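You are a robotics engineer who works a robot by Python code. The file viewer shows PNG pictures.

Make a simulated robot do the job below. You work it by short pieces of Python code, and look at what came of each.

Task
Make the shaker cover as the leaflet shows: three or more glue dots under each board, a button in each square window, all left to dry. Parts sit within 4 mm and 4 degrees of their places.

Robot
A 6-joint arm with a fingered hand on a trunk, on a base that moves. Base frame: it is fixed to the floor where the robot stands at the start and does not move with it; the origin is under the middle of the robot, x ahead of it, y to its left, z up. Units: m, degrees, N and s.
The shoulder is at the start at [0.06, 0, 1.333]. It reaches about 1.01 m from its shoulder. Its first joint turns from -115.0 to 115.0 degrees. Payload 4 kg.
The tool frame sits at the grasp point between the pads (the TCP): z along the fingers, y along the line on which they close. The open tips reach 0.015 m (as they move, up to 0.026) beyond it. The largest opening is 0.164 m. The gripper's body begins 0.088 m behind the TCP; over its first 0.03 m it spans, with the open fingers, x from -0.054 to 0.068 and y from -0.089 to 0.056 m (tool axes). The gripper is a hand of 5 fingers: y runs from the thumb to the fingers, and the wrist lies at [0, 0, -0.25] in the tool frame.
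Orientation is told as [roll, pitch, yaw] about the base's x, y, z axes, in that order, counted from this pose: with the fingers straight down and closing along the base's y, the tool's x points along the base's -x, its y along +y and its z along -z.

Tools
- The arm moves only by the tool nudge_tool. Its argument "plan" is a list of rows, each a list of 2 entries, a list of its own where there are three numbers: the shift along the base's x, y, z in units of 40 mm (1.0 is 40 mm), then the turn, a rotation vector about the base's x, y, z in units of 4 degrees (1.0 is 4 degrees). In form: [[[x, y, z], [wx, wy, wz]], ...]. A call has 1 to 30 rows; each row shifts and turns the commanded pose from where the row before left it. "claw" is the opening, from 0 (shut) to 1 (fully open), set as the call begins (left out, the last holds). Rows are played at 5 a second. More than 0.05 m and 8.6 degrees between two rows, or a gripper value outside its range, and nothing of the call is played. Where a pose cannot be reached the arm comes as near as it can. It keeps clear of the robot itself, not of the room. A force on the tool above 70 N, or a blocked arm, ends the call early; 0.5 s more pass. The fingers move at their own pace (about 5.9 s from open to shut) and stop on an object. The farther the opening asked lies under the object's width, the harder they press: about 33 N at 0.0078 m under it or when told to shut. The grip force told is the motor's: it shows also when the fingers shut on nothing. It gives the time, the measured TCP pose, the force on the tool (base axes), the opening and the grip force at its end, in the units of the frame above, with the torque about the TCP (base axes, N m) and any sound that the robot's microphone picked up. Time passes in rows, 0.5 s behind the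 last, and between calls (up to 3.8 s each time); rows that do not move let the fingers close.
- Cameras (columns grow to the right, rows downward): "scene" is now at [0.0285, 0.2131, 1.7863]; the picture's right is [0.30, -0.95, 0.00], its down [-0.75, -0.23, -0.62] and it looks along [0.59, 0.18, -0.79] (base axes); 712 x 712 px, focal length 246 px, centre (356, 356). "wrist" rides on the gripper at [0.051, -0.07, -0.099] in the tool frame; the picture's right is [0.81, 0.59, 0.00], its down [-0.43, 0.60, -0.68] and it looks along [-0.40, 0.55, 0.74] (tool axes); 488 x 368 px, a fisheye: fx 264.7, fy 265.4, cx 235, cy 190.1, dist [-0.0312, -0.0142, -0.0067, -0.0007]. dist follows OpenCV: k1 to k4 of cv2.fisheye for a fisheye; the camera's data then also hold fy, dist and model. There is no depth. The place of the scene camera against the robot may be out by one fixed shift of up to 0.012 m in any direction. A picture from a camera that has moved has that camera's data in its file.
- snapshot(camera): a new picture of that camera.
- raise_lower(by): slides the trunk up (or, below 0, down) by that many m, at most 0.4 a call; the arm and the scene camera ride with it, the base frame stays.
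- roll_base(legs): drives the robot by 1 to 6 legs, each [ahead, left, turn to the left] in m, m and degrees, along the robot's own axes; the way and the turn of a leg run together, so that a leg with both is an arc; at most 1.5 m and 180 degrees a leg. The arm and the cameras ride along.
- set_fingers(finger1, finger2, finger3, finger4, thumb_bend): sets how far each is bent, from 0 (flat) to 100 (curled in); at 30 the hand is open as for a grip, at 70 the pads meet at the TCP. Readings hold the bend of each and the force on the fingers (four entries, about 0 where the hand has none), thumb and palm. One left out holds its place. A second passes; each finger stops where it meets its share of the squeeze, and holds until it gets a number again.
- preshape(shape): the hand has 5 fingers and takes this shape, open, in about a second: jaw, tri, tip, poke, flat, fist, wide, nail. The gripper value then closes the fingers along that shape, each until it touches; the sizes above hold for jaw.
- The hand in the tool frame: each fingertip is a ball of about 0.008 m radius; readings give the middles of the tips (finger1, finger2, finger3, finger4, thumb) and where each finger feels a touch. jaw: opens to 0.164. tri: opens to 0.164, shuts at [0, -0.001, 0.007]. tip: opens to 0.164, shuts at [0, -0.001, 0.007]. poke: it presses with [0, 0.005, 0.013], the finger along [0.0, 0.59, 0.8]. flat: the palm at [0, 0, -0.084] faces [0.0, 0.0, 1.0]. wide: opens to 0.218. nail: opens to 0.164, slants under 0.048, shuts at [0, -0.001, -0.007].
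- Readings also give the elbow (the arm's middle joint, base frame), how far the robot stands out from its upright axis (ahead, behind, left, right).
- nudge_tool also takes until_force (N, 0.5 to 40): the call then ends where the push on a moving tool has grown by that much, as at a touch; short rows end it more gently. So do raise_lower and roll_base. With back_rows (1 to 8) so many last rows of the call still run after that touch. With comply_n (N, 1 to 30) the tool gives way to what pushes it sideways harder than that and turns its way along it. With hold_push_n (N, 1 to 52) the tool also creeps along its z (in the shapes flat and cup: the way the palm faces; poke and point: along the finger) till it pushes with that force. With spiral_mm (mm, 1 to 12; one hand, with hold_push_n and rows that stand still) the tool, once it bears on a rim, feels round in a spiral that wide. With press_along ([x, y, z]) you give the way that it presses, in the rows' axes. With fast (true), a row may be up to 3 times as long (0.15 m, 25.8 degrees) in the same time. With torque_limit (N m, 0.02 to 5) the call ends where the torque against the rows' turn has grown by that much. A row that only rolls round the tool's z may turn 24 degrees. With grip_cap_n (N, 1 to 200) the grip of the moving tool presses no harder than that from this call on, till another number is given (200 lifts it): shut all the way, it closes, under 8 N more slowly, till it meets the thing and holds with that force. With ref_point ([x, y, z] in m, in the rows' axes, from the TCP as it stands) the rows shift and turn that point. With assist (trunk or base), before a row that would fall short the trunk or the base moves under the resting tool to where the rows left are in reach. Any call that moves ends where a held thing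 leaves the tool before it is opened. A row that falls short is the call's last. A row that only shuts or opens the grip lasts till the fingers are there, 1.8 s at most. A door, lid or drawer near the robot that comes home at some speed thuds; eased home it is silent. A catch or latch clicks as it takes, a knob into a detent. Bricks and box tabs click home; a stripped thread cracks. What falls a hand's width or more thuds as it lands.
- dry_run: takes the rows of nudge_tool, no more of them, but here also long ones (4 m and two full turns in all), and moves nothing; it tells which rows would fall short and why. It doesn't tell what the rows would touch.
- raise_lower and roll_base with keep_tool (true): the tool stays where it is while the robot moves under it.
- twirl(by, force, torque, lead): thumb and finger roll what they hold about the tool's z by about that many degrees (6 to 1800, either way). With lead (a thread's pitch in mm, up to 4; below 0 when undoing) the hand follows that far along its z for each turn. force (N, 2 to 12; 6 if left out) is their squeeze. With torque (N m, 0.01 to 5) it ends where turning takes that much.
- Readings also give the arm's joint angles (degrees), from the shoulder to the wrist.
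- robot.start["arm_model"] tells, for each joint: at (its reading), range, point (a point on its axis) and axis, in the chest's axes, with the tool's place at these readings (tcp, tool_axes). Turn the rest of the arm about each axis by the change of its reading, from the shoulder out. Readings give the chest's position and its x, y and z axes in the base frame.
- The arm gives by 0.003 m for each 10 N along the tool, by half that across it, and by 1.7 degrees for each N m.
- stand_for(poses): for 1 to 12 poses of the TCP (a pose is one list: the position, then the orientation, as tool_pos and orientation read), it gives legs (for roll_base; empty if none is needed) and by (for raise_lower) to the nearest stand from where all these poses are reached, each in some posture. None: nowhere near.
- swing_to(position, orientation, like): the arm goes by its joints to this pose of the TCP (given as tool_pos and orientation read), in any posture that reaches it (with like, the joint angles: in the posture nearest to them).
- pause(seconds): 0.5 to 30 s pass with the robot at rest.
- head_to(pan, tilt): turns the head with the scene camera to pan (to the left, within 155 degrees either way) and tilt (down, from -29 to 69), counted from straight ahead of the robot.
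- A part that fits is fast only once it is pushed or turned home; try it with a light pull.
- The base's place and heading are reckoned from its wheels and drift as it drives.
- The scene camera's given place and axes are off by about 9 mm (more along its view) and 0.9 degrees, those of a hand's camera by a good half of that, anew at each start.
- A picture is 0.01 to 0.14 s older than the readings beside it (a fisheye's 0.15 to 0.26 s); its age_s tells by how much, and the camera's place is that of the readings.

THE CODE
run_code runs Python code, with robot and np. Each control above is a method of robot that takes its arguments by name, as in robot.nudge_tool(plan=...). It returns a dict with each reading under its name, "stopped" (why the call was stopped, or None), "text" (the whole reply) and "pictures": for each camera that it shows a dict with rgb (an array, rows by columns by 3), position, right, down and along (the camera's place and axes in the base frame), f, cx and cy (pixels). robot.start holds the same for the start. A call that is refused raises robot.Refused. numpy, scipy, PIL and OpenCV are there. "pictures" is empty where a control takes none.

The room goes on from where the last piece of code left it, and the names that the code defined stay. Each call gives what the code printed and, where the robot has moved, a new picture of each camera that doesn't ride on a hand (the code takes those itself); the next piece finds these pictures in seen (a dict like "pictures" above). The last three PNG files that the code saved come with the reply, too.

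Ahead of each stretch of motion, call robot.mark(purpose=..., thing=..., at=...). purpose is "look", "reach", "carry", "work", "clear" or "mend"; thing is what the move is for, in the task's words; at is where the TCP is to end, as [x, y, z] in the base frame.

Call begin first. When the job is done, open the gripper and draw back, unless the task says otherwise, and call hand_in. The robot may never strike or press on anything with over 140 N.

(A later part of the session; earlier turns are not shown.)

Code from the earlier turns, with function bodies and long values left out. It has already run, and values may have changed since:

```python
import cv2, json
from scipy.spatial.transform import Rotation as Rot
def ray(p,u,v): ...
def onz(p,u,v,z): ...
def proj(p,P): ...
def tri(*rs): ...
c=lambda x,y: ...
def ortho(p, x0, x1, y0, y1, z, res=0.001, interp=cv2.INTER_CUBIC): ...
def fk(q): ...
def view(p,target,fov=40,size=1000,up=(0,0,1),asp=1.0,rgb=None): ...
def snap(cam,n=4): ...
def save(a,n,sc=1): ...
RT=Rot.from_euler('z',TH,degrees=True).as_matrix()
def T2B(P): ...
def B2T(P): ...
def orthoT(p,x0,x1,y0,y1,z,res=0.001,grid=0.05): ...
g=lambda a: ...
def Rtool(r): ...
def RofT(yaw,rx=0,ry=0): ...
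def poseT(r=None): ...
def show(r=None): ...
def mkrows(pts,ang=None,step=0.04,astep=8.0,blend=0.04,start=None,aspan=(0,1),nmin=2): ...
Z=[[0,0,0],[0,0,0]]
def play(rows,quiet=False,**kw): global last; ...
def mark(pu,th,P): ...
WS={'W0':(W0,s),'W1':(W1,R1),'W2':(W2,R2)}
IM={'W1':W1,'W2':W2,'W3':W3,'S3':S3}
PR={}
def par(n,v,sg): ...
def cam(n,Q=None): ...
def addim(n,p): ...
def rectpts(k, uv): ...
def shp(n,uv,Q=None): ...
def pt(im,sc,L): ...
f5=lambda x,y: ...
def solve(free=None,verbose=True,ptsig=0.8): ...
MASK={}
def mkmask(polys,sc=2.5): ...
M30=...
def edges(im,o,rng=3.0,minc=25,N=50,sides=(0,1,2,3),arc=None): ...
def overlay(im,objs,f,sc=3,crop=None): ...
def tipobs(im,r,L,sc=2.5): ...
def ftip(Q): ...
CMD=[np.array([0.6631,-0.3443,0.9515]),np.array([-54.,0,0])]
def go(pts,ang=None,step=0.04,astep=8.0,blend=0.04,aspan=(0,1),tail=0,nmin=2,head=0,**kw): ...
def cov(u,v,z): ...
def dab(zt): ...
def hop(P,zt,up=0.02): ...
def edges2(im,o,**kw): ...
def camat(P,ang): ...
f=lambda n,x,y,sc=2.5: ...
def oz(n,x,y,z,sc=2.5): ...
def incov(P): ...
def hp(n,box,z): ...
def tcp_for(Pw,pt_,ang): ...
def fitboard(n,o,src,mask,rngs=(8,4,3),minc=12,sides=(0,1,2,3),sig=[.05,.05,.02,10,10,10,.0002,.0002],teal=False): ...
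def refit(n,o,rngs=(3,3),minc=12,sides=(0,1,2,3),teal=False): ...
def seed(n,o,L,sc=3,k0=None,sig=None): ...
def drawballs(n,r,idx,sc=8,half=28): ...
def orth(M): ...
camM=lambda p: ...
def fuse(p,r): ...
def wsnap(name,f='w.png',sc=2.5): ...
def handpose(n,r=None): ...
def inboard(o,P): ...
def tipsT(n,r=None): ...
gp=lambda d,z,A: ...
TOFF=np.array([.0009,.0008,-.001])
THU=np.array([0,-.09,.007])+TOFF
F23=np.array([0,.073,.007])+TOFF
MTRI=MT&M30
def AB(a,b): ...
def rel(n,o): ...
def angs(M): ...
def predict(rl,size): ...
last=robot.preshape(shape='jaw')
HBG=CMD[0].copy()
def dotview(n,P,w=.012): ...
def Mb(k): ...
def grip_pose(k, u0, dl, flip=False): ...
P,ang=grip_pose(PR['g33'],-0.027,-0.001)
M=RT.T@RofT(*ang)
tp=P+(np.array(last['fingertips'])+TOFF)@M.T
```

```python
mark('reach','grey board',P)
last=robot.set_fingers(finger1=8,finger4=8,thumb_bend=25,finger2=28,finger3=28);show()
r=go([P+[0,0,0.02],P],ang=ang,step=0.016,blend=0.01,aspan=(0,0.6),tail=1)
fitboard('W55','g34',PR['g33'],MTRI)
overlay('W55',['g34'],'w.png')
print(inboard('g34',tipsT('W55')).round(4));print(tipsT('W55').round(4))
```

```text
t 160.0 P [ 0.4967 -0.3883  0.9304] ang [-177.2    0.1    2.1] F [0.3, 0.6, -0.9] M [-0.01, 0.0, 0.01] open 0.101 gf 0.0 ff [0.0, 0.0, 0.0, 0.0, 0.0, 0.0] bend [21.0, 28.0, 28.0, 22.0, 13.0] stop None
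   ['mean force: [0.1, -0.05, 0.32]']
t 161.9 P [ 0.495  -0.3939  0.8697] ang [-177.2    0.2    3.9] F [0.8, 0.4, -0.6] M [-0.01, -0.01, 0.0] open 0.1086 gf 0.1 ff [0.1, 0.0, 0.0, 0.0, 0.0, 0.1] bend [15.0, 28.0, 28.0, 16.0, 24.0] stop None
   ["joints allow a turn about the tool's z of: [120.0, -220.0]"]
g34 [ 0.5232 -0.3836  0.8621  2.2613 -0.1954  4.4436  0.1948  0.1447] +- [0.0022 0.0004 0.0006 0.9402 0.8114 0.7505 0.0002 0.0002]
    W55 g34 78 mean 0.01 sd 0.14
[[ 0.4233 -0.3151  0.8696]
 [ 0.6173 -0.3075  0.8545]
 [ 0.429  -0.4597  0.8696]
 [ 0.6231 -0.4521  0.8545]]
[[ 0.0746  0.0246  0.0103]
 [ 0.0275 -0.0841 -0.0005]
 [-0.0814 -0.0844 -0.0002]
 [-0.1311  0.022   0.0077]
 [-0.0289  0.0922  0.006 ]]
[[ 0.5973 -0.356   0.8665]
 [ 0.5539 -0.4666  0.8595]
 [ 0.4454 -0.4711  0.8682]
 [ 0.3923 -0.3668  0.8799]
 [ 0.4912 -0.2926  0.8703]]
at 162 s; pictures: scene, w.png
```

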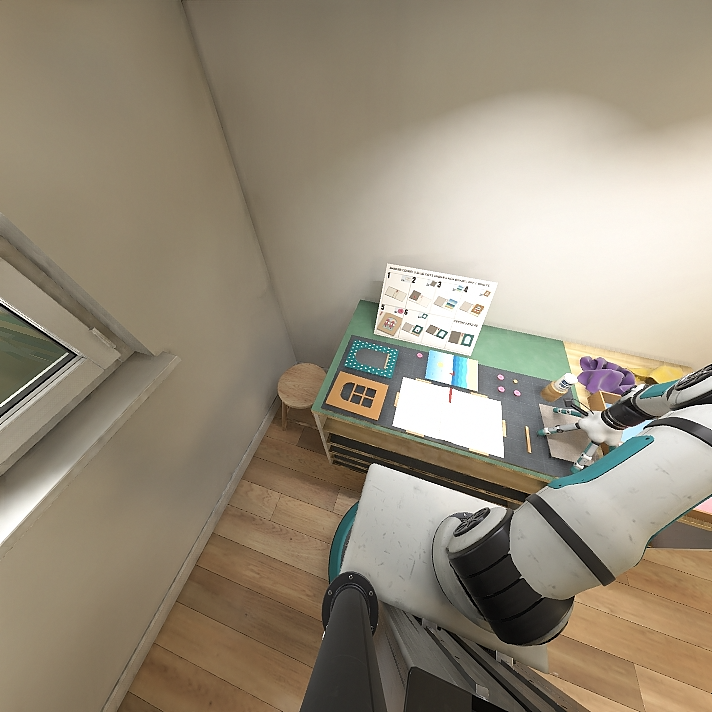

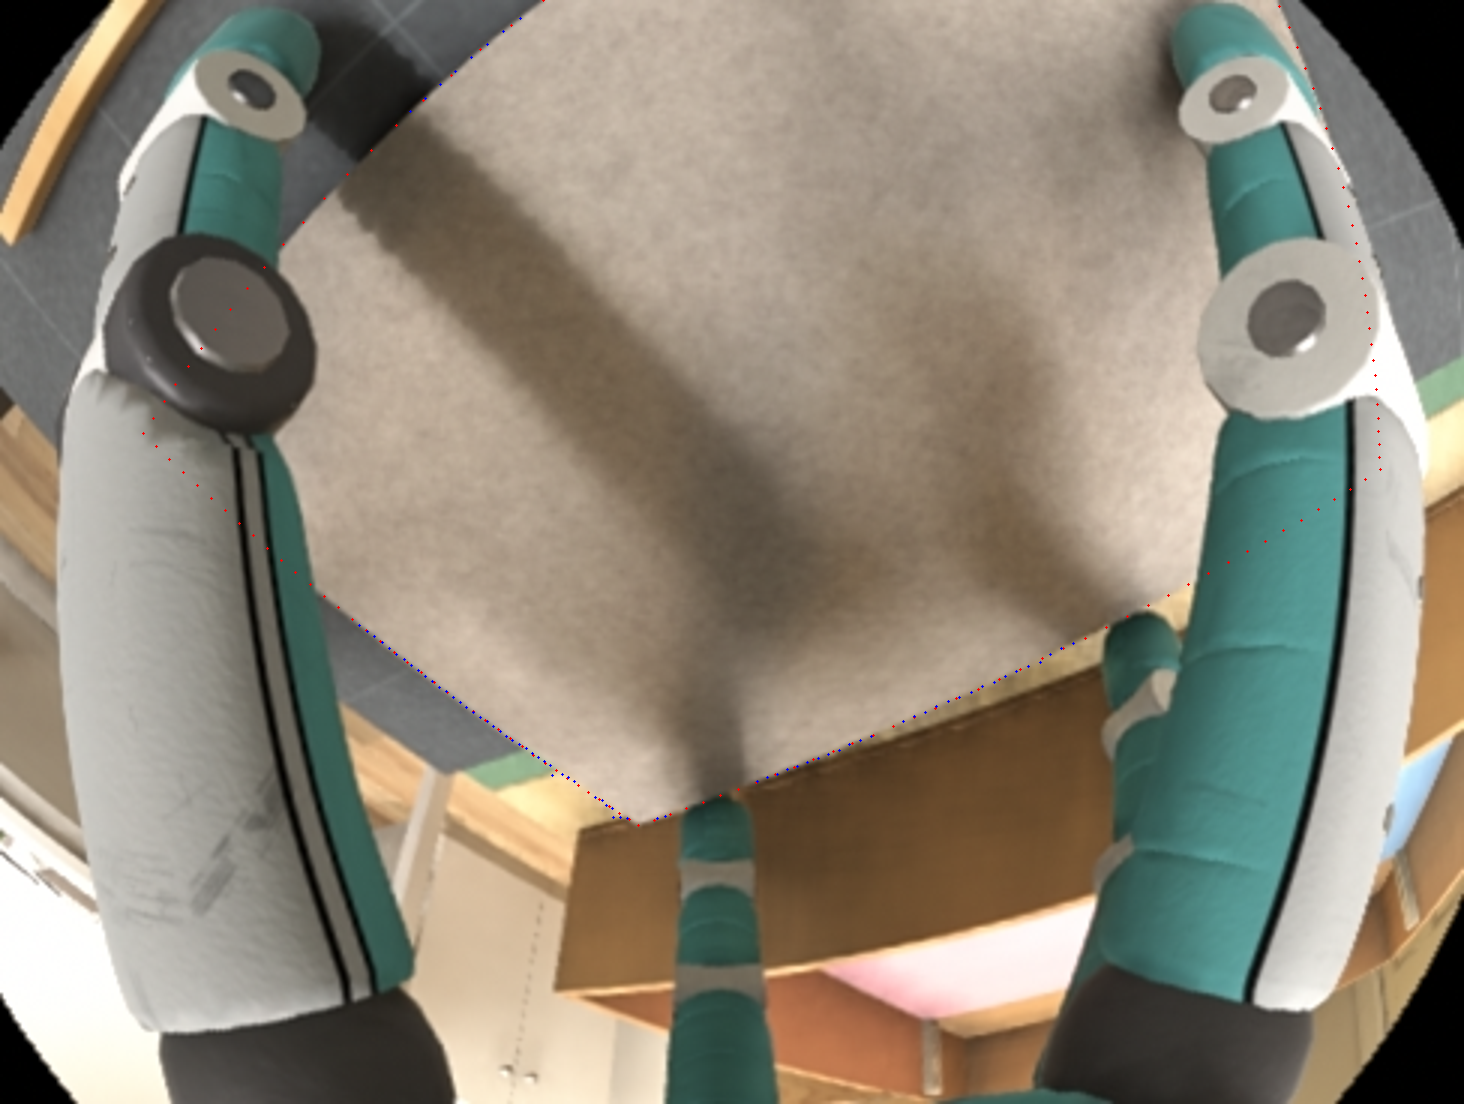

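```python
for n,(p,r) in WS.items():
    ft=np.array(r['fingertips'])
    print(n,r['clock'],r['shape'],r['bend'],'th',ft[4,1:].round(4),'f2',np.hypot(*ft[1,:2]).round(4),ft[1,2],'f3',np.hypot(*ft[2,:2]).round(4),ft[2,2],'f1',np.hypot(*ft[0,:2]).round(4),ft[0,2],r['finger forces'][:5])
```

```text
W0 0.0 jaw [30.0, 30.0, 30.0, 30.0, 30.0] th [-0.0897  0.0071] f2 0.0905 0.0071 f3 0.0906 0.0072 f1 0.0892 0.0067 [0.0, 0.0, 0.0, 0.0, 0.0]
W1 2.4 jaw [30.0, 30.0, 30.0, 30.0, 30.0] th [-0.0897  0.0071] f2 0.0905 0.0071 f3 0.0906 0.0072 f1 0.0892 0.0067 [0.1, 0.0, 0.0, 0.1, 0.0]
W2 4.3 jaw [30.0, 30.0, 30.0, 30.0, 30.0] th [-0.0897  0.0071] f2 0.0905 0.0071 f3 0.0906 0.0072 f1 0.0892 0.0067 [0.0, 0.1, 0.1, 0.1, 0.0]
W3 7.3 jaw [30.0, 30.0, 30.0, 30.0, 30.0] th [-0.0897  0.0071] f2 0.0905 0.0071 f3 0.0906 0.0072 f1 0.0892 0.0067 [0.0, 0.0, 0.0, 0.0, 0.0]
W4 10.2 jaw [53.0, 53.0, 53.0, 53.0, 53.0] th [-0.0418  0.0068] f2 0.0417 0.0076 f3 0.0427 0.0065 f1 0.0428 0.0068 [0.0, 0.1, 0.1, 0.0, 0.0]
W5 12.4 jaw [62.0, 61.0, 62.0, 62.0, 62.0] th [-0.0242  0.0069] f2 0.0259 0.0064 f3 0.0257 0.0067 f1 0.0257 0.0065 [6.1, 6.0, 5.5, 5.1, 8.2]
W6 16.8 jaw [61.0, 61.0, 62.0, 62.0, 63.0] th [-0.0242  0.0069] f2 0.0259 0.0064 f3 0.025 0.0077 f1 0.0257 0.0065 [5.8, 6.8, 5.7, 4.1, 8.0]
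W7 20.6 jaw [62.0, 61.0, 62.0, 62.0, 63.0] th [-0.023   0.0069] f2 0.0259 0.0064 f3 0.0249 0.0065 f1 0.0257 0.0065 [6.3, 6.5, 5.3, 4.2, 7.7]
W8 22.3 jaw [62.0, 61.0, 62.0, 62.0, 63.0] th [-0.0239  0.0078] f2 0.0259 0.0064 f3 0.0247 0.0074 f1 0.0257 0.0065 [6.3, 6.2, 5.4, 4.3, 7.3]
W12 32.6 jaw [61.0, 61.0, 62.0, 62.0, 63.0] th [-0.0239  0.0078] f2 0.0259 0.0064 f3 0.0243 0.007 f1 0.0257 0.0065 [6.1, 6.6, 5.1, 3.8, 6.9]
W13 36.0 jaw [62.0, 61.0, 62.0, 62.0, 63.0] th [-0.0239  0.0078] f2 0.0248 0.0057 f3 0.0246 0.006 f1 0.0249 0.0057 [6.3, 6.6, 5.9, 3.9, 7.6]
W14 38.6 jaw [62.0, 61.0, 62.0, 62.0, 63.0] th [-0.0239  0.0078] f2 0.0261 0.0075 f3 0.0246 0.006 f1 0.0249 0.0057 [5.8, 6.9, 5.5, 4.1, 7.3]
W15 48.4 fingers [0.0, 30.0, 30.0, 0.0, 27.0] th [-0.1002  0.0003] f2 0.0901 0.0063 f3 0.09 0.0071 f1 0.1159 -0.0092 [0.0, 0.1, 0.1, 0.0, 0.1]
W16 49.9 fingers [0.0, 30.0, 30.0, 0.0, 27.0] th [-0.1002  0.0003] f2 0.0901 0.0063 f3 0.09 0.0071 f1 0.1168 -0.009 [0.1, 0.0, 0.0, 0.0, 0.0]
W17 50.4 fingers [0.0, 30.0, 30.0, 0.0, 27.0] th [-0.1002  0.0003] f2 0.0901 0.0063 f3 0.09 0.0071 f1 0.1168 -0.009 [0.1, 0.1, 0.1, 0.0, 0.0]
W18 53.5 fingers [0.0, 30.0, 30.0, 0.0, 27.0] th [-0.1002  0.0003] f2 0.0901 0.0063 f3 0.09 0.0071 f1 0.1168 -0.009 [0.0, 0.1, 0.0, 0.0, 0.1]
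W19 55.2 fingers [0.0, 30.0, 30.0, 0.0, 27.0] th [-0.1002  0.0003] f2 0.0901 0.0063 f3 0.09 0.0071 f1 0.1168 -0.009 [0.0, 0.2, 0.1, 0.0, 0.1]
W20 58.1 fingers [0.0, 30.0, 30.0, 0.0, 27.0] th [-0.1002  0.0003] f2 0.0901 0.0063 f3 0.09 0.0071 f1 0.1168 -0.009 [0.1, 0.2, 0.1, 0.0, 0.0]
W21 60.3 fingers [0.0, 30.0, 30.0, 0.0, 25.0] th [-0.0955  0.0036] f2 0.0901 0.0063 f3 0.09 0.0071 f1 0.1168 -0.009 [0.1, 0.1, 0.2, 0.0, 0.0]
W22 62.7 tri [18.0, 36.0, 37.0, 19.0, 36.0] th [-0.0754  0.0088] f2 0.0767 0.0069 f3 0.075 0.0072 f1 0.1042 0.0001 [0.6, 2.1, 0.9, 0.0, 2.2]
W23 64.7 tri [25.0, 41.0, 40.0, 27.0, 36.0] th [-0.0694  0.0075] f2 0.0672 0.0087 f3 0.0674 0.0068 f1 0.0959 0.0036 [1.5, 0.1, 0.0, 0.0, 1.3]
W24 70.1 tri [0.0, 30.0, 30.0, 0.0, 30.0] th [-0.0902  0.0069] f2 0.0898 0.0067 f3 0.09 0.0064 f1 0.1194 -0.0114 [0.1, 0.1, 0.1, 0.0, 1.6]
W25 73.7 fingers [5.0, 30.0, 30.0, 0.0, 26.0] th [-0.0984  0.0024] f2 0.0898 0.0067 f3 0.09 0.0064 f1 0.1168 -0.0087 [3.6, 0.1, 0.0, 0.0, 0.0]
W26 77.2 tri [0.0, 30.0, 30.0, 0.0, 30.0] th [-0.0885  0.0069] f2 0.0898 0.0067 f3 0.09 0.0064 f1 0.1186 -0.0102 [0.1, 0.0, 0.1, 0.1, 0.1]
W27 79.1 fingers [18.0, 30.0, 30.0, 0.0, 27.0] th [-0.1018  0.0016] f2 0.0898 0.0067 f3 0.09 0.0064 f1 0.1044 -0.0002 [0.0, 0.0, 0.0, 0.0, 0.0]
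W28 80.1 fingers [26.0, 30.0, 30.0, 0.0, 25.0] th [-0.0974  0.0023] f2 0.0898 0.0067 f3 0.09 0.0064 f1 0.0951 0.0038 [1.6, 0.0, 0.0, 0.1, 0.0]
W29 81.8 fingers [26.0, 30.0, 30.0, 0.0, 20.0] th [-0.0988  0.002 ] f2 0.0898 0.0067 f3 0.09 0.0064 f1 0.0952 0.0038 [3.9, 0.0, 0.0, 0.0, 0.1]
W30 82.9 fingers [27.0, 30.0, 30.0, 0.0, 30.0] th [-0.0931  0.0059] f2 0.0898 0.0067 f3 0.09 0.0064 f1 0.0944 0.0033 [1.5, 0.1, 0.3, 0.0, 4.4]
W31 84.1 fingers [28.0, 30.0, 30.0, 0.0, 30.0] th [-0.088   0.0077] f2 0.0898 0.0067 f3 0.09 0.0064 f1 0.0936 0.0036 [1.3, 0.1, 0.0, 0.1, 0.4]
W32 86.0 fingers [28.0, 30.0, 29.0, 0.0, 12.0] th [-0.0934  0.0048] f2 0.0904 0.0048 f3 0.0913 0.0058 f1 0.0939 0.0037 [2.8, 0.1, 0.0, 0.0, 2.3]
W33 87.2 fingers [28.0, 32.0, 33.0, 0.0, 31.0] th [-0.0942  0.0041] f2 0.0855 0.007 f3 0.083 0.0089 f1 0.0935 0.0047 [2.8, 0.9, 1.1, 0.1, 1.8]
W34 89.6 fingers [29.0, 34.0, 34.0, 0.0, 31.0] th [-0.0981  0.0022] f2 0.0807 0.0079 f3 0.0812 0.01 f1 0.0923 0.0041 [1.3, 1.1, 0.0, 0.1, 0.1]
W35 91.1 tri [19.0, 31.0, 32.0, 0.0, 29.0] th [-0.0964  0.0041] f2 0.0884 0.0075 f3 0.0836 0.0094 f1 0.105 -0.0008 [0.0, 0.3, 0.0, 0.0, 0.0]
W36 92.3 tri [20.0, 31.0, 32.0, 0.0, 29.0] th [-0.0964  0.0041] f2 0.0869 0.0071 f3 0.0836 0.0094 f1 0.1035 0.0001 [0.0, 0.2, 0.0, 0.0, 0.0]
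W37 93.9 tri [9.0, 30.0, 30.0, 0.0, 30.0] th [-0.0908  0.007 ] f2 0.0907 0.0058 f3 0.0903 0.0064 f1 0.1141 -0.0066 [0.0, 0.2, 0.1, 0.0, 0.0]
W38 96.3 fingers [22.0, 30.0, 30.0, 0.0, 30.0] th [-0.0908  0.007 ] f2 0.0907 0.0058 f3 0.0903 0.0064 f1 0.0987 0.0032 [1.0, 0.1, 0.0, 0.1, 0.0]
W39 98.1 fingers [24.0, 32.0, 32.0, 0.0, 31.0] th [-0.088   0.0067] f2 0.0856 0.008 f3 0.0857 0.0088 f1 0.0972 0.0029 [1.2, 2.3, 1.8, 0.1, 2.4]
W40 99.6 tri [23.0, 32.0, 32.0, 21.0, 31.0] th [-0.087  0.007] f2 0.0867 0.0076 f3 0.0856 0.0082 f1 0.0986 0.0035 [1.0, 3.0, 2.5, 1.2, 5.2]
W41 102.4 fingers [11.0, 34.0, 34.0, 23.0, 33.0] th [-0.079   0.0091] f2 0.0814 0.0092 f3 0.0806 0.0095 f1 0.1134 -0.0075 [0.0, 0.0, 0.0, 0.0, 0.0]
W42 109.0 jaw [30.0, 30.0, 30.0, 30.0, 29.0] th [-0.0911  0.0049] f2 0.089 0.0055 f3 0.0901 0.0064 f1 0.0904 0.0058 [0.0, 0.0, 0.1, 0.0, 2.3]
W43 113.4 tri [0.0, 30.0, 30.0, 0.0, 30.0] th [-0.0884  0.0072] f2 0.089 0.0055 f3 0.0901 0.0064 f1 0.1178 -0.0095 [0.1, 0.1, 0.1, 0.0, 0.1]
W44 116.5 fingers [24.0, 30.0, 30.0, 0.0, 30.0] th [-0.0884  0.0072] f2 0.0899 0.0061 f3 0.0905 0.0057 f1 0.0978 0.0038 [0.3, 0.1, 0.1, 0.0, 0.0]
W45 118.8 fingers [30.0, 30.0, 30.0, 0.0, 15.0] th [-0.0904  0.0066] f2 0.0899 0.0061 f3 0.091 0.0063 f1 0.09 0.0067 [2.1, 0.2, 0.4, 0.0, 0.1]
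W46 119.6 fingers [30.0, 30.0, 30.0, 0.0, 14.0] th [-0.0904  0.0066] f2 0.0899 0.0061 f3 0.0906 0.0061 f1 0.09 0.0067 [1.3, 0.0, 0.0, 0.0, 0.3]
W47 122.3 fingers [32.0, 30.0, 30.0, 0.0, 14.0] th [-0.0904  0.0066] f2 0.0899 0.0061 f3 0.0906 0.0061 f1 0.0852 0.0067 [2.3, 0.0, 0.1, 0.1, 0.5]
W48 124.0 jaw [30.0, 30.0, 30.0, 29.0, 24.0] th [-0.0887  0.0072] f2 0.0899 0.0061 f3 0.0906 0.0061 f1 0.0904 0.006 [0.0, 0.0, 0.0, 0.0, 0.1]
W49 128.9 jaw [53.0, 53.0, 53.0, 53.0, 53.0] th [-0.0424  0.0064] f2 0.0425 0.0052 f3 0.0419 0.0069 f1 0.0419 0.0061 [0.0, 0.0, 0.1, 0.1, 0.0]
W50 137.3 jaw [62.0, 63.0, 63.0, 62.0, 61.0] th [-0.0261  0.0057] f2 0.0237 0.0065 f3 0.0239 0.006 f1 0.0249 0.0072 [6.5, 5.0, 4.0, 6.5, 6.1]
W53 149.0 jaw [61.0, 62.0, 63.0, 62.0, 61.0] th [-0.0261  0.0057] f2 0.0239 0.005 f3 0.0239 0.006 f1 0.0249 0.0072 [6.6, 3.9, 4.6, 6.5, 5.9]
W54 158.7 jaw [30.0, 30.0, 30.0, 30.0, 30.0] th [-0.0894  0.0072] f2 0.0905 0.0067 f3 0.0895 0.0063 f1 0.0898 0.0071 [0.1, 0.1, 0.0, 0.0, 0.0]
W55 161.9 fingers [15.0, 28.0, 28.0, 16.0, 24.0] th [-0.102   0.0008] f2 0.0929 0.0068 f3 0.0916 0.0054 f1 0.1085 -0.0028 [0.1, 0.0, 0.0, 0.0, 0.0]
at 162 s; pictures: none, as the robot has not moved
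```

```python
P2=P+np.array([0,0.0008,-0.0016]);ang2=[ang[0],ang[1],3.0]
r=go([P2],ang=ang2,nmin=1,grip_cap_n=10)
last=robot.set_fingers(thumb_bend=34,finger2=33,finger3=33);show()
fitboard('W56','g35',PR['g33'],M30)
overlay('W56',['g35'],'w.png')
print(inboard('g35',tipsT('W56')).round(4));print(tipsT('W56').round(4));print(last['fingertips'])
```

```text
t 162.6 P [ 0.4929 -0.3932  0.8679] ang [-177.3   -0.     2.8] F [0.8, -0.4, 0.3] M [-0.02, 0.0, 0.01] open 0.1074 gf 0.1 ff [0.1, 0.0, 0.0, 0.0, 0.0, 0.0] bend [14.0, 28.0, 28.0, 13.0, 13.0] stop None
   ["joints allow a turn about the tool's z of: [120.0, -220.0]"]
t 163.9 P [ 0.4931 -0.3933  0.8679] ang [-177.2   -0.     2.9] F [-0.2, -0.1, -0.5] M [-0.03, 0.02, 0.0] open 0.1083 gf 0.4 ff [0.1, 0.1, 0.1, 0.0, 0.0, 0.0] bend [10.0, 31.0, 31.0, 9.0, 24.0] stop None
   ['mean force: [0.35, 0.2, 0.19]']
g35 [ 0.515  -0.3844  0.8672  2.5679  0.0108 -1.5532  0.1947  0.1448] +- [0.0005 0.0002 0.0002 0.2675 0.2042 0.2865 0.0002 0.0002]
    W56 g35 90 mean -0.04 sd 0.22
[[ 0.4145 -0.3164  0.8645]
 [ 0.609  -0.3077  0.8698]
 [ 0.421  -0.461   0.8647]
 [ 0.6155 -0.4523  0.87  ]]
[[ 0.0878  0.0262  0.0009]
 [ 0.0318 -0.0802 -0.0083]
 [-0.0716 -0.0786 -0.0002]
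 [-0.1294  0.0268  0.0196]
 [-0.0204  0.0835 -0.0028]]
[[ 0.6015 -0.3542  0.8705]
 [ 0.5506 -0.463   0.8599]
 [ 0.4471 -0.4661  0.8652]
 [ 0.3841 -0.3634  0.8833]
 [ 0.491  -0.3019  0.8638]]
[[0.108, -0.0347, -0.0068], [0.0524, 0.0715, 0.0064], [-0.0513, 0.0695, 0.0063], [-0.11, -0.0362, -0.0086], [0.0006, -0.0924, 0.0054]]
at 164 s; pictures: scene, w.png
```

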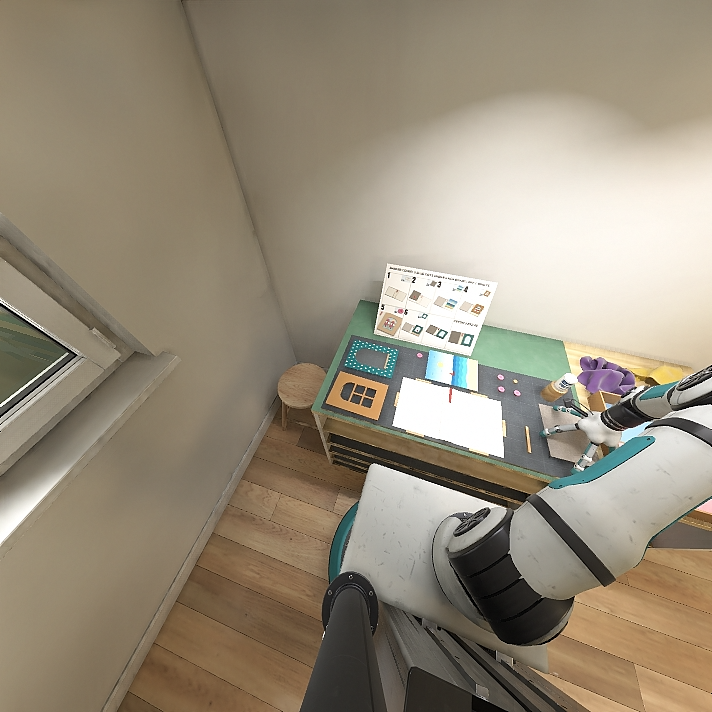

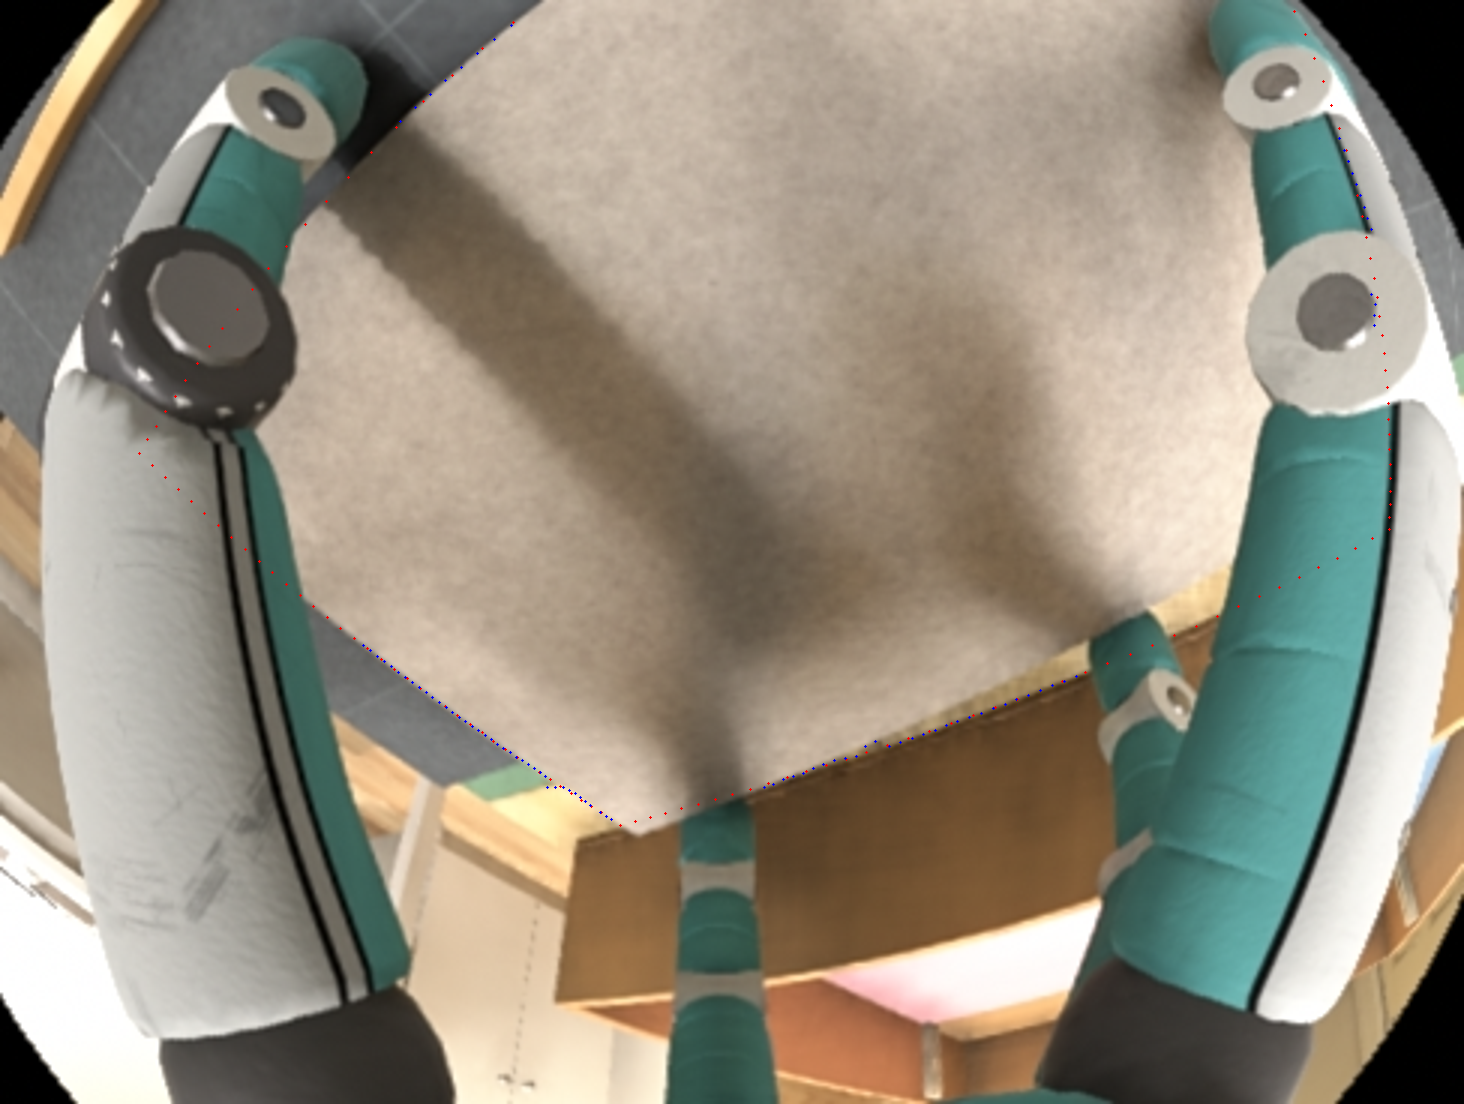

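```python
play([Z]*4)
fitboard('W57','g36',PR['g33'],MTRI,rngs=(3,3),sides=(1,2,3))
overlay('W57',['g36'],'w.png')
print(inboard('g36',tipsT('W57')).round(4));print(tipsT('W57').round(4));print(last['fingertips'])
```

```text
t 164.9 P [ 0.4931 -0.3932  0.8679] ang [-177.2    0.1    2.9] F [-0.4, 0.5, 0.6] M [0.04, -0.01, 0.01] open 0.1092 gf 3.9 ff [0.0, 2.7, 0.9, 0.0, 3.8, 0.0] bend [2.0, 33.0, 33.0, 9.0, 32.0] stop None
   ['mean force: [-0.02, 0.24, 0.25]', 'touch: [-, [0.0496, 0.0623, 0.0042], [-0.0504, 0.0617, 0.005], -, [0.0002, -0.083, 0.006]]', "joints allow a turn about the tool's z of: [120.0, -220.0]"]
g36 [ 0.5199 -0.3815  0.8621  2.1102 -0.2903  4.2955  0.1948  0.1447] +- [0.0227 0.0246 0.0157 6.4419 5.2162 4.967  0.0002 0.0002]
    W57 g36 64 mean 0.01 sd 0.15
[[ 0.4202 -0.3127  0.8692]
 [ 0.6143 -0.3056  0.8546]
 [ 0.4256 -0.4573  0.8696]
 [ 0.6197 -0.4502  0.855 ]]
[[ 0.0842  0.0255  0.0184]
 [ 0.0241 -0.0796 -0.    ]
 [-0.0746 -0.0816 -0.0023]
 [-0.1363  0.0231  0.0111]
 [-0.0273  0.0779  0.0007]]
[[ 0.6042 -0.3528  0.874 ]
 [ 0.5469 -0.4601  0.8604]
 [ 0.4485 -0.4657  0.8656]
 [ 0.3841 -0.3633  0.8834]
 [ 0.4899 -0.3046  0.8646]]
[[0.1106, -0.0359, -0.0104], [0.0488, 0.0685, 0.006], [-0.0499, 0.0693, 0.0058], [-0.11, -0.0362, -0.0086], [-0.0006, -0.0896, 0.0048]]
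at 165 s; pictures: scene, w.png
```

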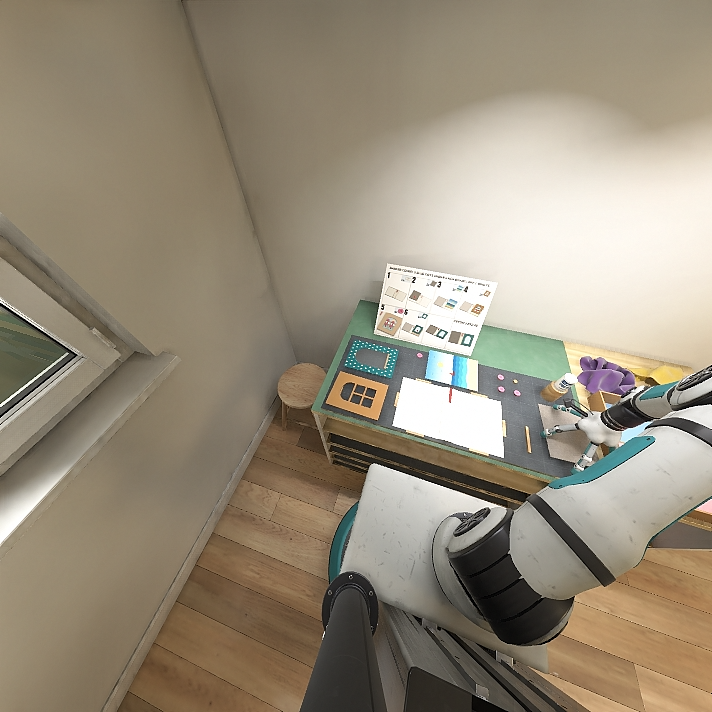

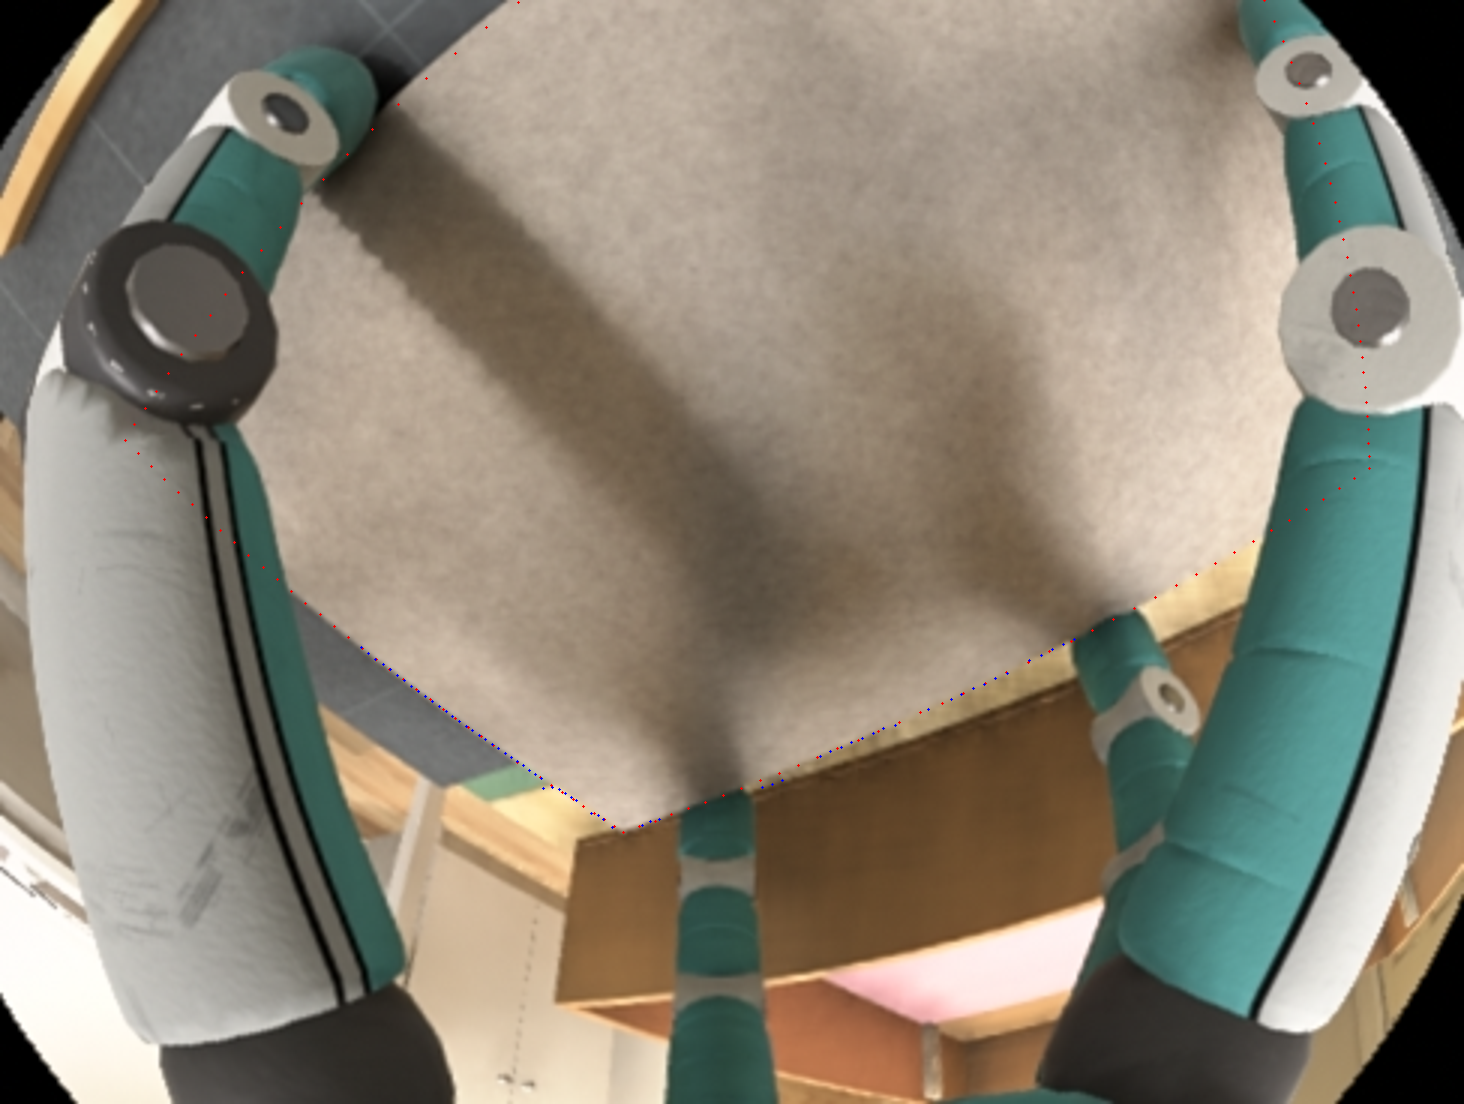

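```python
mark('carry','grey board',cov(-0.028,0.093,0.872))
r=go([CMD[0]+[0,0,0.016]],ang=[ang2[0],0,1.0],step=0.005,tail=1)
p=wsnap('W58',sc=3);addim('W58',p)
```

```text
t 166.1 P [ 0.493  -0.3916  0.8805] ang [-177.2    0.1    1.6] F [0.7, -0.3, 0.3] M [0.0, 0.03, 0.02] open 0.107 gf 0.2 ff [0.0, 0.0, 0.0, 0.1, 0.0, 0.0] bend [2.0, 33.0, 33.0, 9.0, 33.0] stop stopped in row 5: the held thing left the tool; the commanded pose is now the measured one
   ["joints allow a turn about the tool's z of: [120.0, -220.0]", 'stopped in row 5: the held thing left the tool; the commanded pose is now the measured one']
at 166 s; pictures: scene, w.png
```

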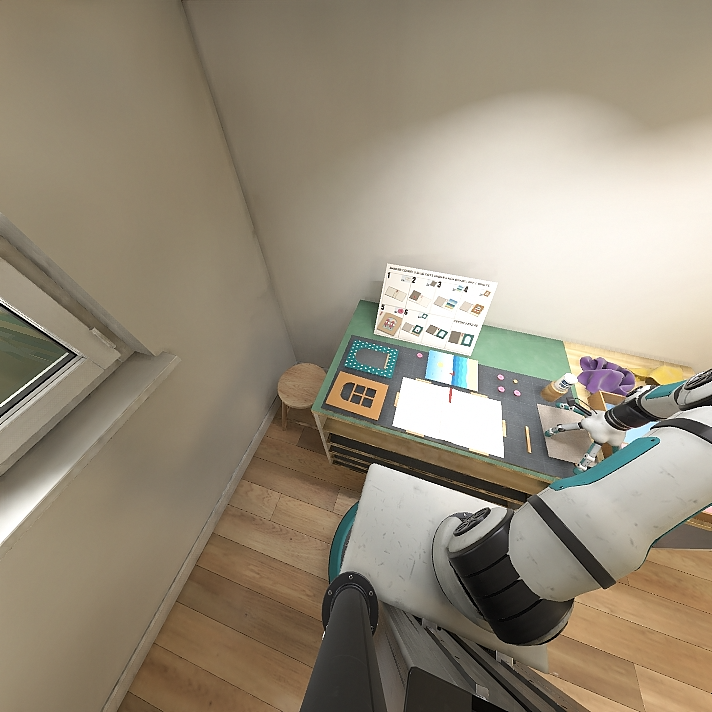

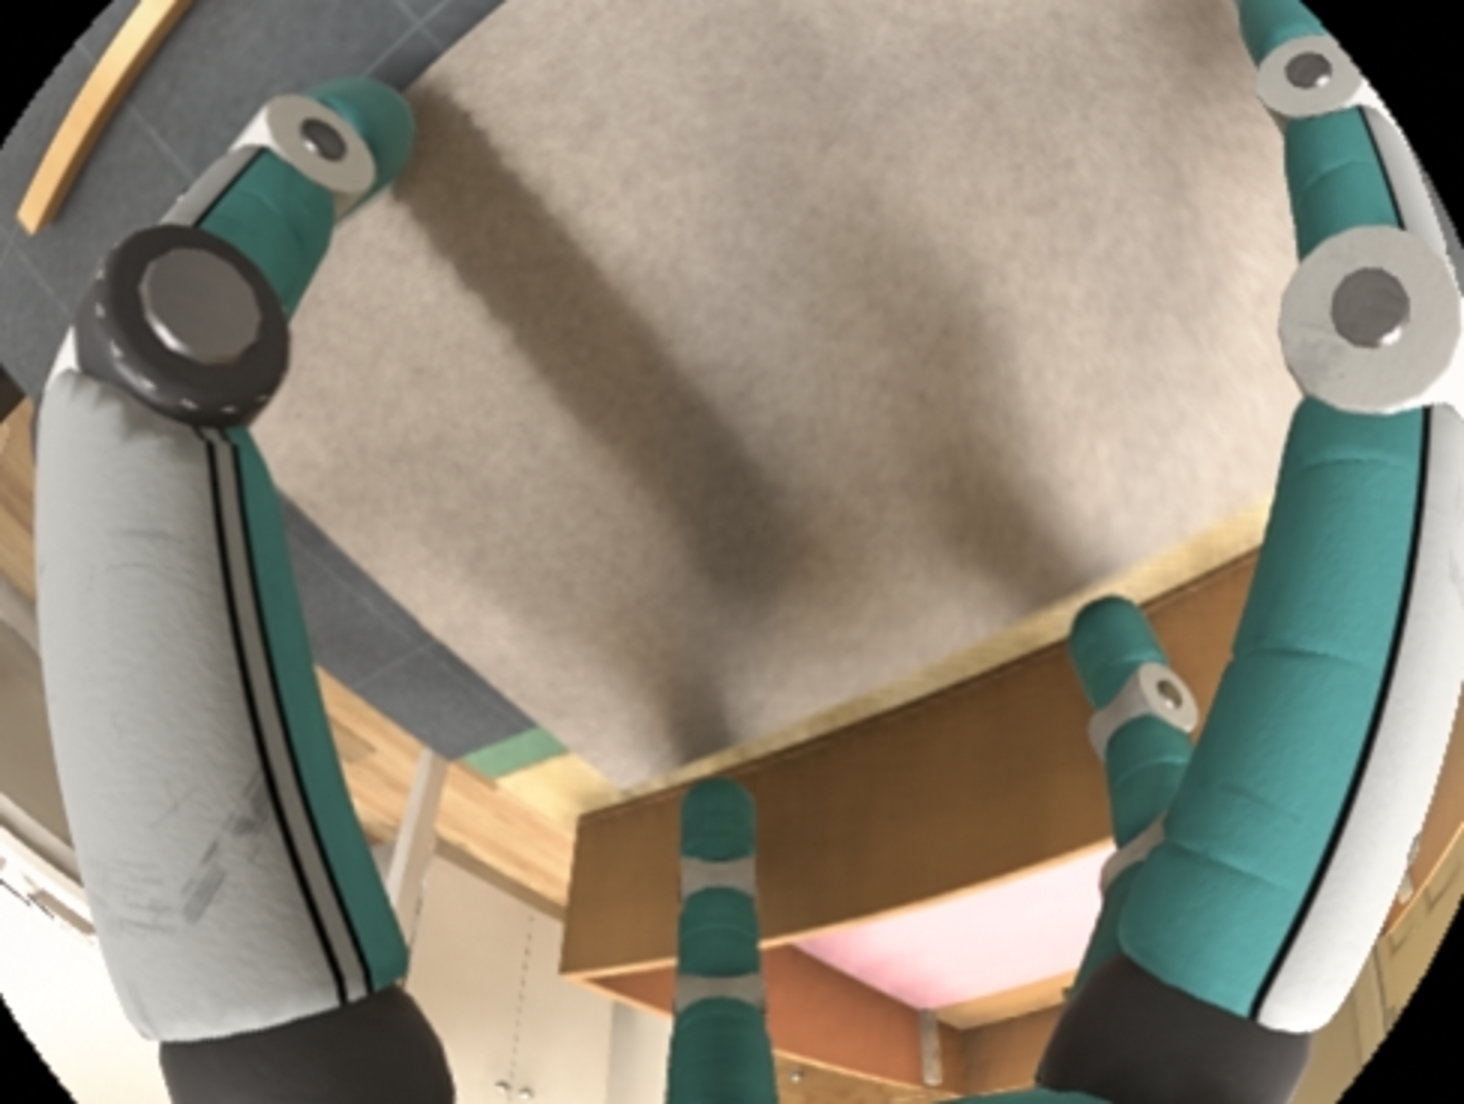

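```python
CMD[:]=list(poseT())
def intool(n,px,plane_n,plane_d,sc=3):
    P,M=handpose(n);o,d=ray(cam(n),(px[0]+.5)/sc-.5,(px[1]+.5)/sc-.5)
    o=M.T@(B2T(o)-P);d=M.T@RT.T@d;t=(plane_d-o@plane_n)/(d@plane_n);return o+t*d
ex=np.array([1.,0,0])
for n,L in [('W54',[(311,123),(246,323)]),('W57',[(286,116),(186,304)]),('W58',[(323,138),(199,307)]),('W55',[(252,89),(229,312)])]:
    print(n,WS[n][1]['fingertips'][4],[intool(n,q,ex,dd).round(4) for q,dd in zip(L,(0.0105,0.0135))])
a=np.radians(-18);er=np.array([np.cos(a),np.sin(a),0]);en=np.array([np.sin(a),-np.cos(a),0])
for n,L in [('W54',[(1149,136),(1239,330)]),('W57',[(1308,70),(1370,307)])]:
    Q=[intool(n,q,en,dd) for q,dd in zip(L,(0.0085,0.0105))]
    print(n,WS[n][1]['fingertips'][0],[(round(q@er,4),round(q[2],4)) for q in Q])
MASK['W58']=MTRI*0 if MTRI.dtype!=bool else MTRI
print(MTRI.dtype,MTRI.shape,MTRI.mean())
```

```text
W54 [-0.0002, -0.0894, 0.0072] [array([ 0.0105, -0.0857, -0.0181]), array([ 0.0135, -0.0728, -0.0517])]
W57 [-0.0006, -0.0896, 0.0048] [array([ 0.0105, -0.0878, -0.021 ]), array([ 0.0135, -0.0768, -0.0546])]
W58 [-0.0001, -0.0826, 0.0068] [array([ 0.0105, -0.0833, -0.0185]), array([ 0.0135, -0.076 , -0.0539])]
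W55 [0.0003, -0.102, 0.0008] [array([ 0.0105, -0.0929, -0.0221]), array([ 0.0135, -0.0742, -0.0521])]
W54 [0.0854, -0.0277, 0.0071] [(np.float64(0.0871), np.float64(-0.0175)), (np.float64(0.0751), np.float64(-0.0504))]
W57 [0.1106, -0.0359, -0.0104] [(np.float64(0.1055), np.float64(-0.0308)), (np.float64(0.0838), np.float64(-0.0581))]
uint8 (368, 488) 0.49613551318602994
at 166 s; pictures: none, as the robot has not moved
```

```python
UU,VV=np.meshgrid(np.arange(488),np.arange(368))
def fmask(n,grow=0.0):
    r=WS[n][1];P,M=handpose(n);c_=cam(n);m=np.ones((368,488),np.uint8)
    sph=np.random.RandomState(0).randn(150,3);sph/=np.linalg.norm(sph,axis=1,keepdims=True)
    for i,t in enumerate(np.array(r['fingertips'])):
        a=np.radians([-18,54,126,198,270][i]);e=np.array([np.cos(a),np.sin(a),0]);rr=t@e
        J=[(rr,t[2],.0095),(0.087+0.8*(rr-0.09),t[2]-0.025,.012),(0.075+0.36*(rr-0.09),-0.053,.0165 if i<4 else .019),(0.045,-0.095,.016 if i<4 else .018)]
        for A,B in zip(J[:-1],J[1:]):
            pts=np.vstack([e*q[0]+[0,0,q[1]]+sph*(q[2]+grow) for q in (A,B)])+TOFF
            uv=proj(c_,T2B(P+pts@M.T));cv2.fillConvexPoly(m,cv2.convexHull(np.clip(uv,-2000,2000).round().astype(np.int32)),0)
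    m[np.hypot(UU-235,VV-190)>262]=0
    return m
def fitb(n,o,src,rngs=(5,3,3),minc=10,sides=(0,1,2,3),sig=[.02,.02,.01,6,6,6,.0002,.0002],teal=False,new=True,f='w.png'):
    if new: p=wsnap(n,f=None);addim(n,p)
    MASK[n]=fmask(n);par(o,np.array(src,float).copy(),sig);refit(n,o,rngs,minc,sides,teal)
    if f: overlay(n,[o],f)
    print('tips in board',inboard(o,tipsT(n)).round(4).tolist())
fitb('W57','g36',PR['g33'],rngs=(3,3),new=False,f=None,sig=[.005,.005,.002,2,2,1,.0002,.0002])
k=PR['g33'].copy();k[1]+=0.004
fitb('W58','g37',k,rngs=(6,3,3),new=False,sig=[.01,.01,.002,3,4,2,.0002,.0002])
a=IM['W58']['rgb'].copy();a[MASK['W58']==0]//=2;save(a,'m.png',1.5)
```

```text
g36 [ 0.5201 -0.3816  0.8619  1.9647 -0.3275  4.3375  0.1948  0.1447] +- [0.0026 0.0027 0.0016 0.9458 0.915  0.7229 0.0002 0.0002]
    W57 g36 51 mean 0.02 sd 0.19
[[ 0.4205 -0.3126  0.8691]
 [ 0.6146 -0.306   0.8543]
 [ 0.4255 -0.4572  0.8696]
 [ 0.6196 -0.4506  0.8548]]
tips in board [[0.084, 0.0259, 0.0186], [0.0242, -0.0794, 0.0001], [-0.0745, -0.0816, -0.0022], [-0.1365, 0.0229, 0.0112], [-0.0276, 0.078, 0.0008]]
g37 [ 0.5238 -0.3763  0.8623  2.9588 -4.233   3.5685  0.1948  0.1447] +- [0.002  0.0006 0.0006 0.9704 1.0232 0.9461 0.0002 0.0002]
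    W58 g37 72 mean 0.00 sd 0.35
[[ 0.4228 -0.3091  0.8636]
 [ 0.617  -0.2995  0.8508]
 [ 0.4306 -0.4532  0.8738]
 [ 0.6247 -0.4436  0.861 ]]
tips in board [[0.0787, 0.0184, 0.0327], [0.0182, -0.0831, 0.0055], [-0.0809, -0.0842, 0.0022], [-0.1416, 0.0193, 0.0226], [-0.0313, 0.0665, 0.0148]]
at 166 s; pictures: w.png, m.png
```

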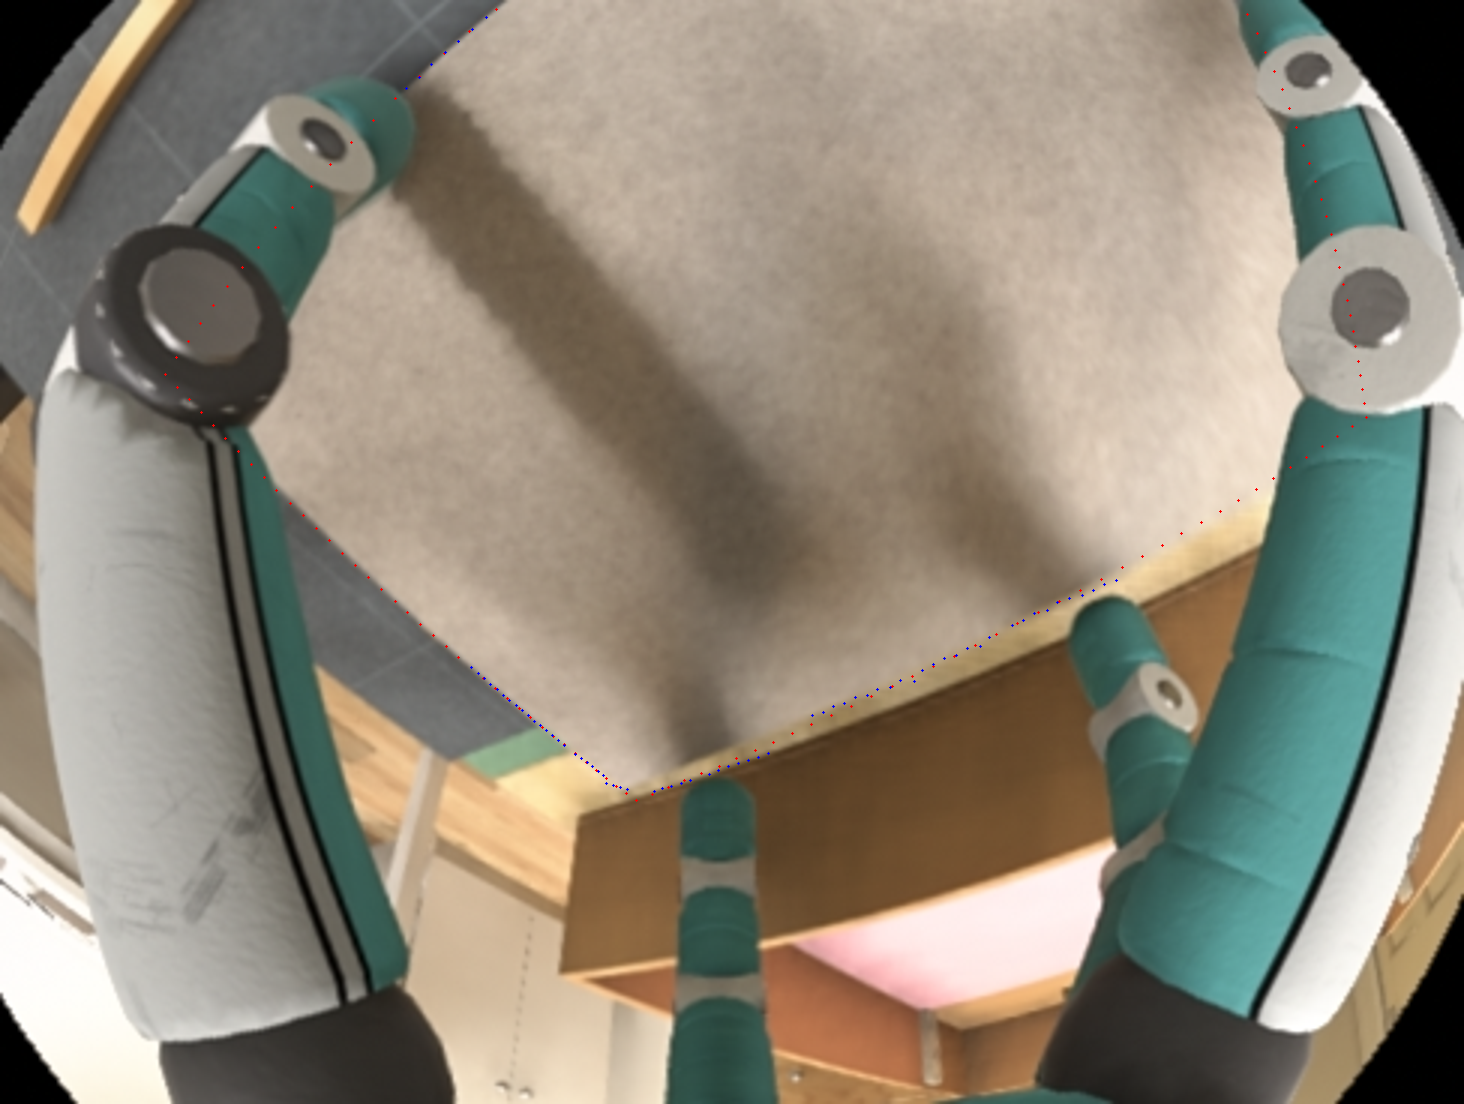

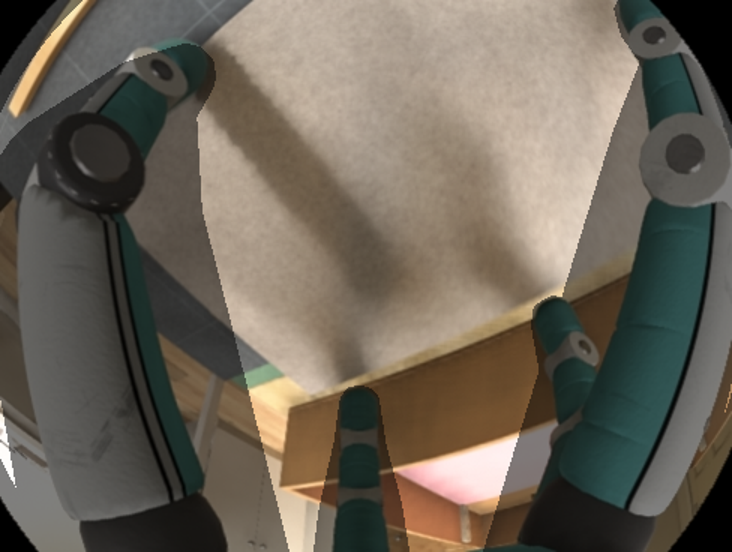

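```python
def fmask(n,grow=0.0):
    r=WS[n][1];P,M=handpose(n);c_=cam(n);m=np.ones((368,488),np.uint8)
    sph=np.random.RandomState(0).randn(150,3);sph/=np.linalg.norm(sph,axis=1,keepdims=True)
    for i,t in enumerate(np.array(r['fingertips'])):
        a=np.radians([-18,54,126,198,270][i]);e=np.array([np.cos(a),np.sin(a),0]);rr=t@e
        J=np.array([(rr,t[2],.0095),(0.087+0.8*(rr-0.09),t[2]-0.025,.012),(0.075+0.36*(rr-0.09),-0.053,.0145 if i<4 else .0165),(0.049,-0.095,.012 if i<4 else .013)])
        J=np.vstack([np.linspace(A,B,6)[:-1] for A,B in zip(J[:-1],J[1:])]+[J[-1:]])
        for A,B in zip(J[:-1],J[1:]):
            pts=np.vstack([e*q[0]+[0,0,q[1]]+sph*(q[2]+grow) for q in (A,B)])+TOFF
            uv=proj(c_,T2B(P+pts@M.T));cv2.fillConvexPoly(m,cv2.convexHull(np.clip(uv,-2000,2000).round().astype(np.int32)),0)
    m[np.hypot(UU-235,VV-190)>262]=0
    return m
r=robot.snapshot(camera='wrist');print(r['text']);print(r['pictures']['wrist'].get('age_s'))
p=wsnap('W59',sc=3);addim('W59',p)
print(np.abs(p['rgb'].astype(float)-IM['W58']['rgb']).mean())
```

```text
taken
0.25
6.019662107982894
at 167 s; pictures: w.png
```

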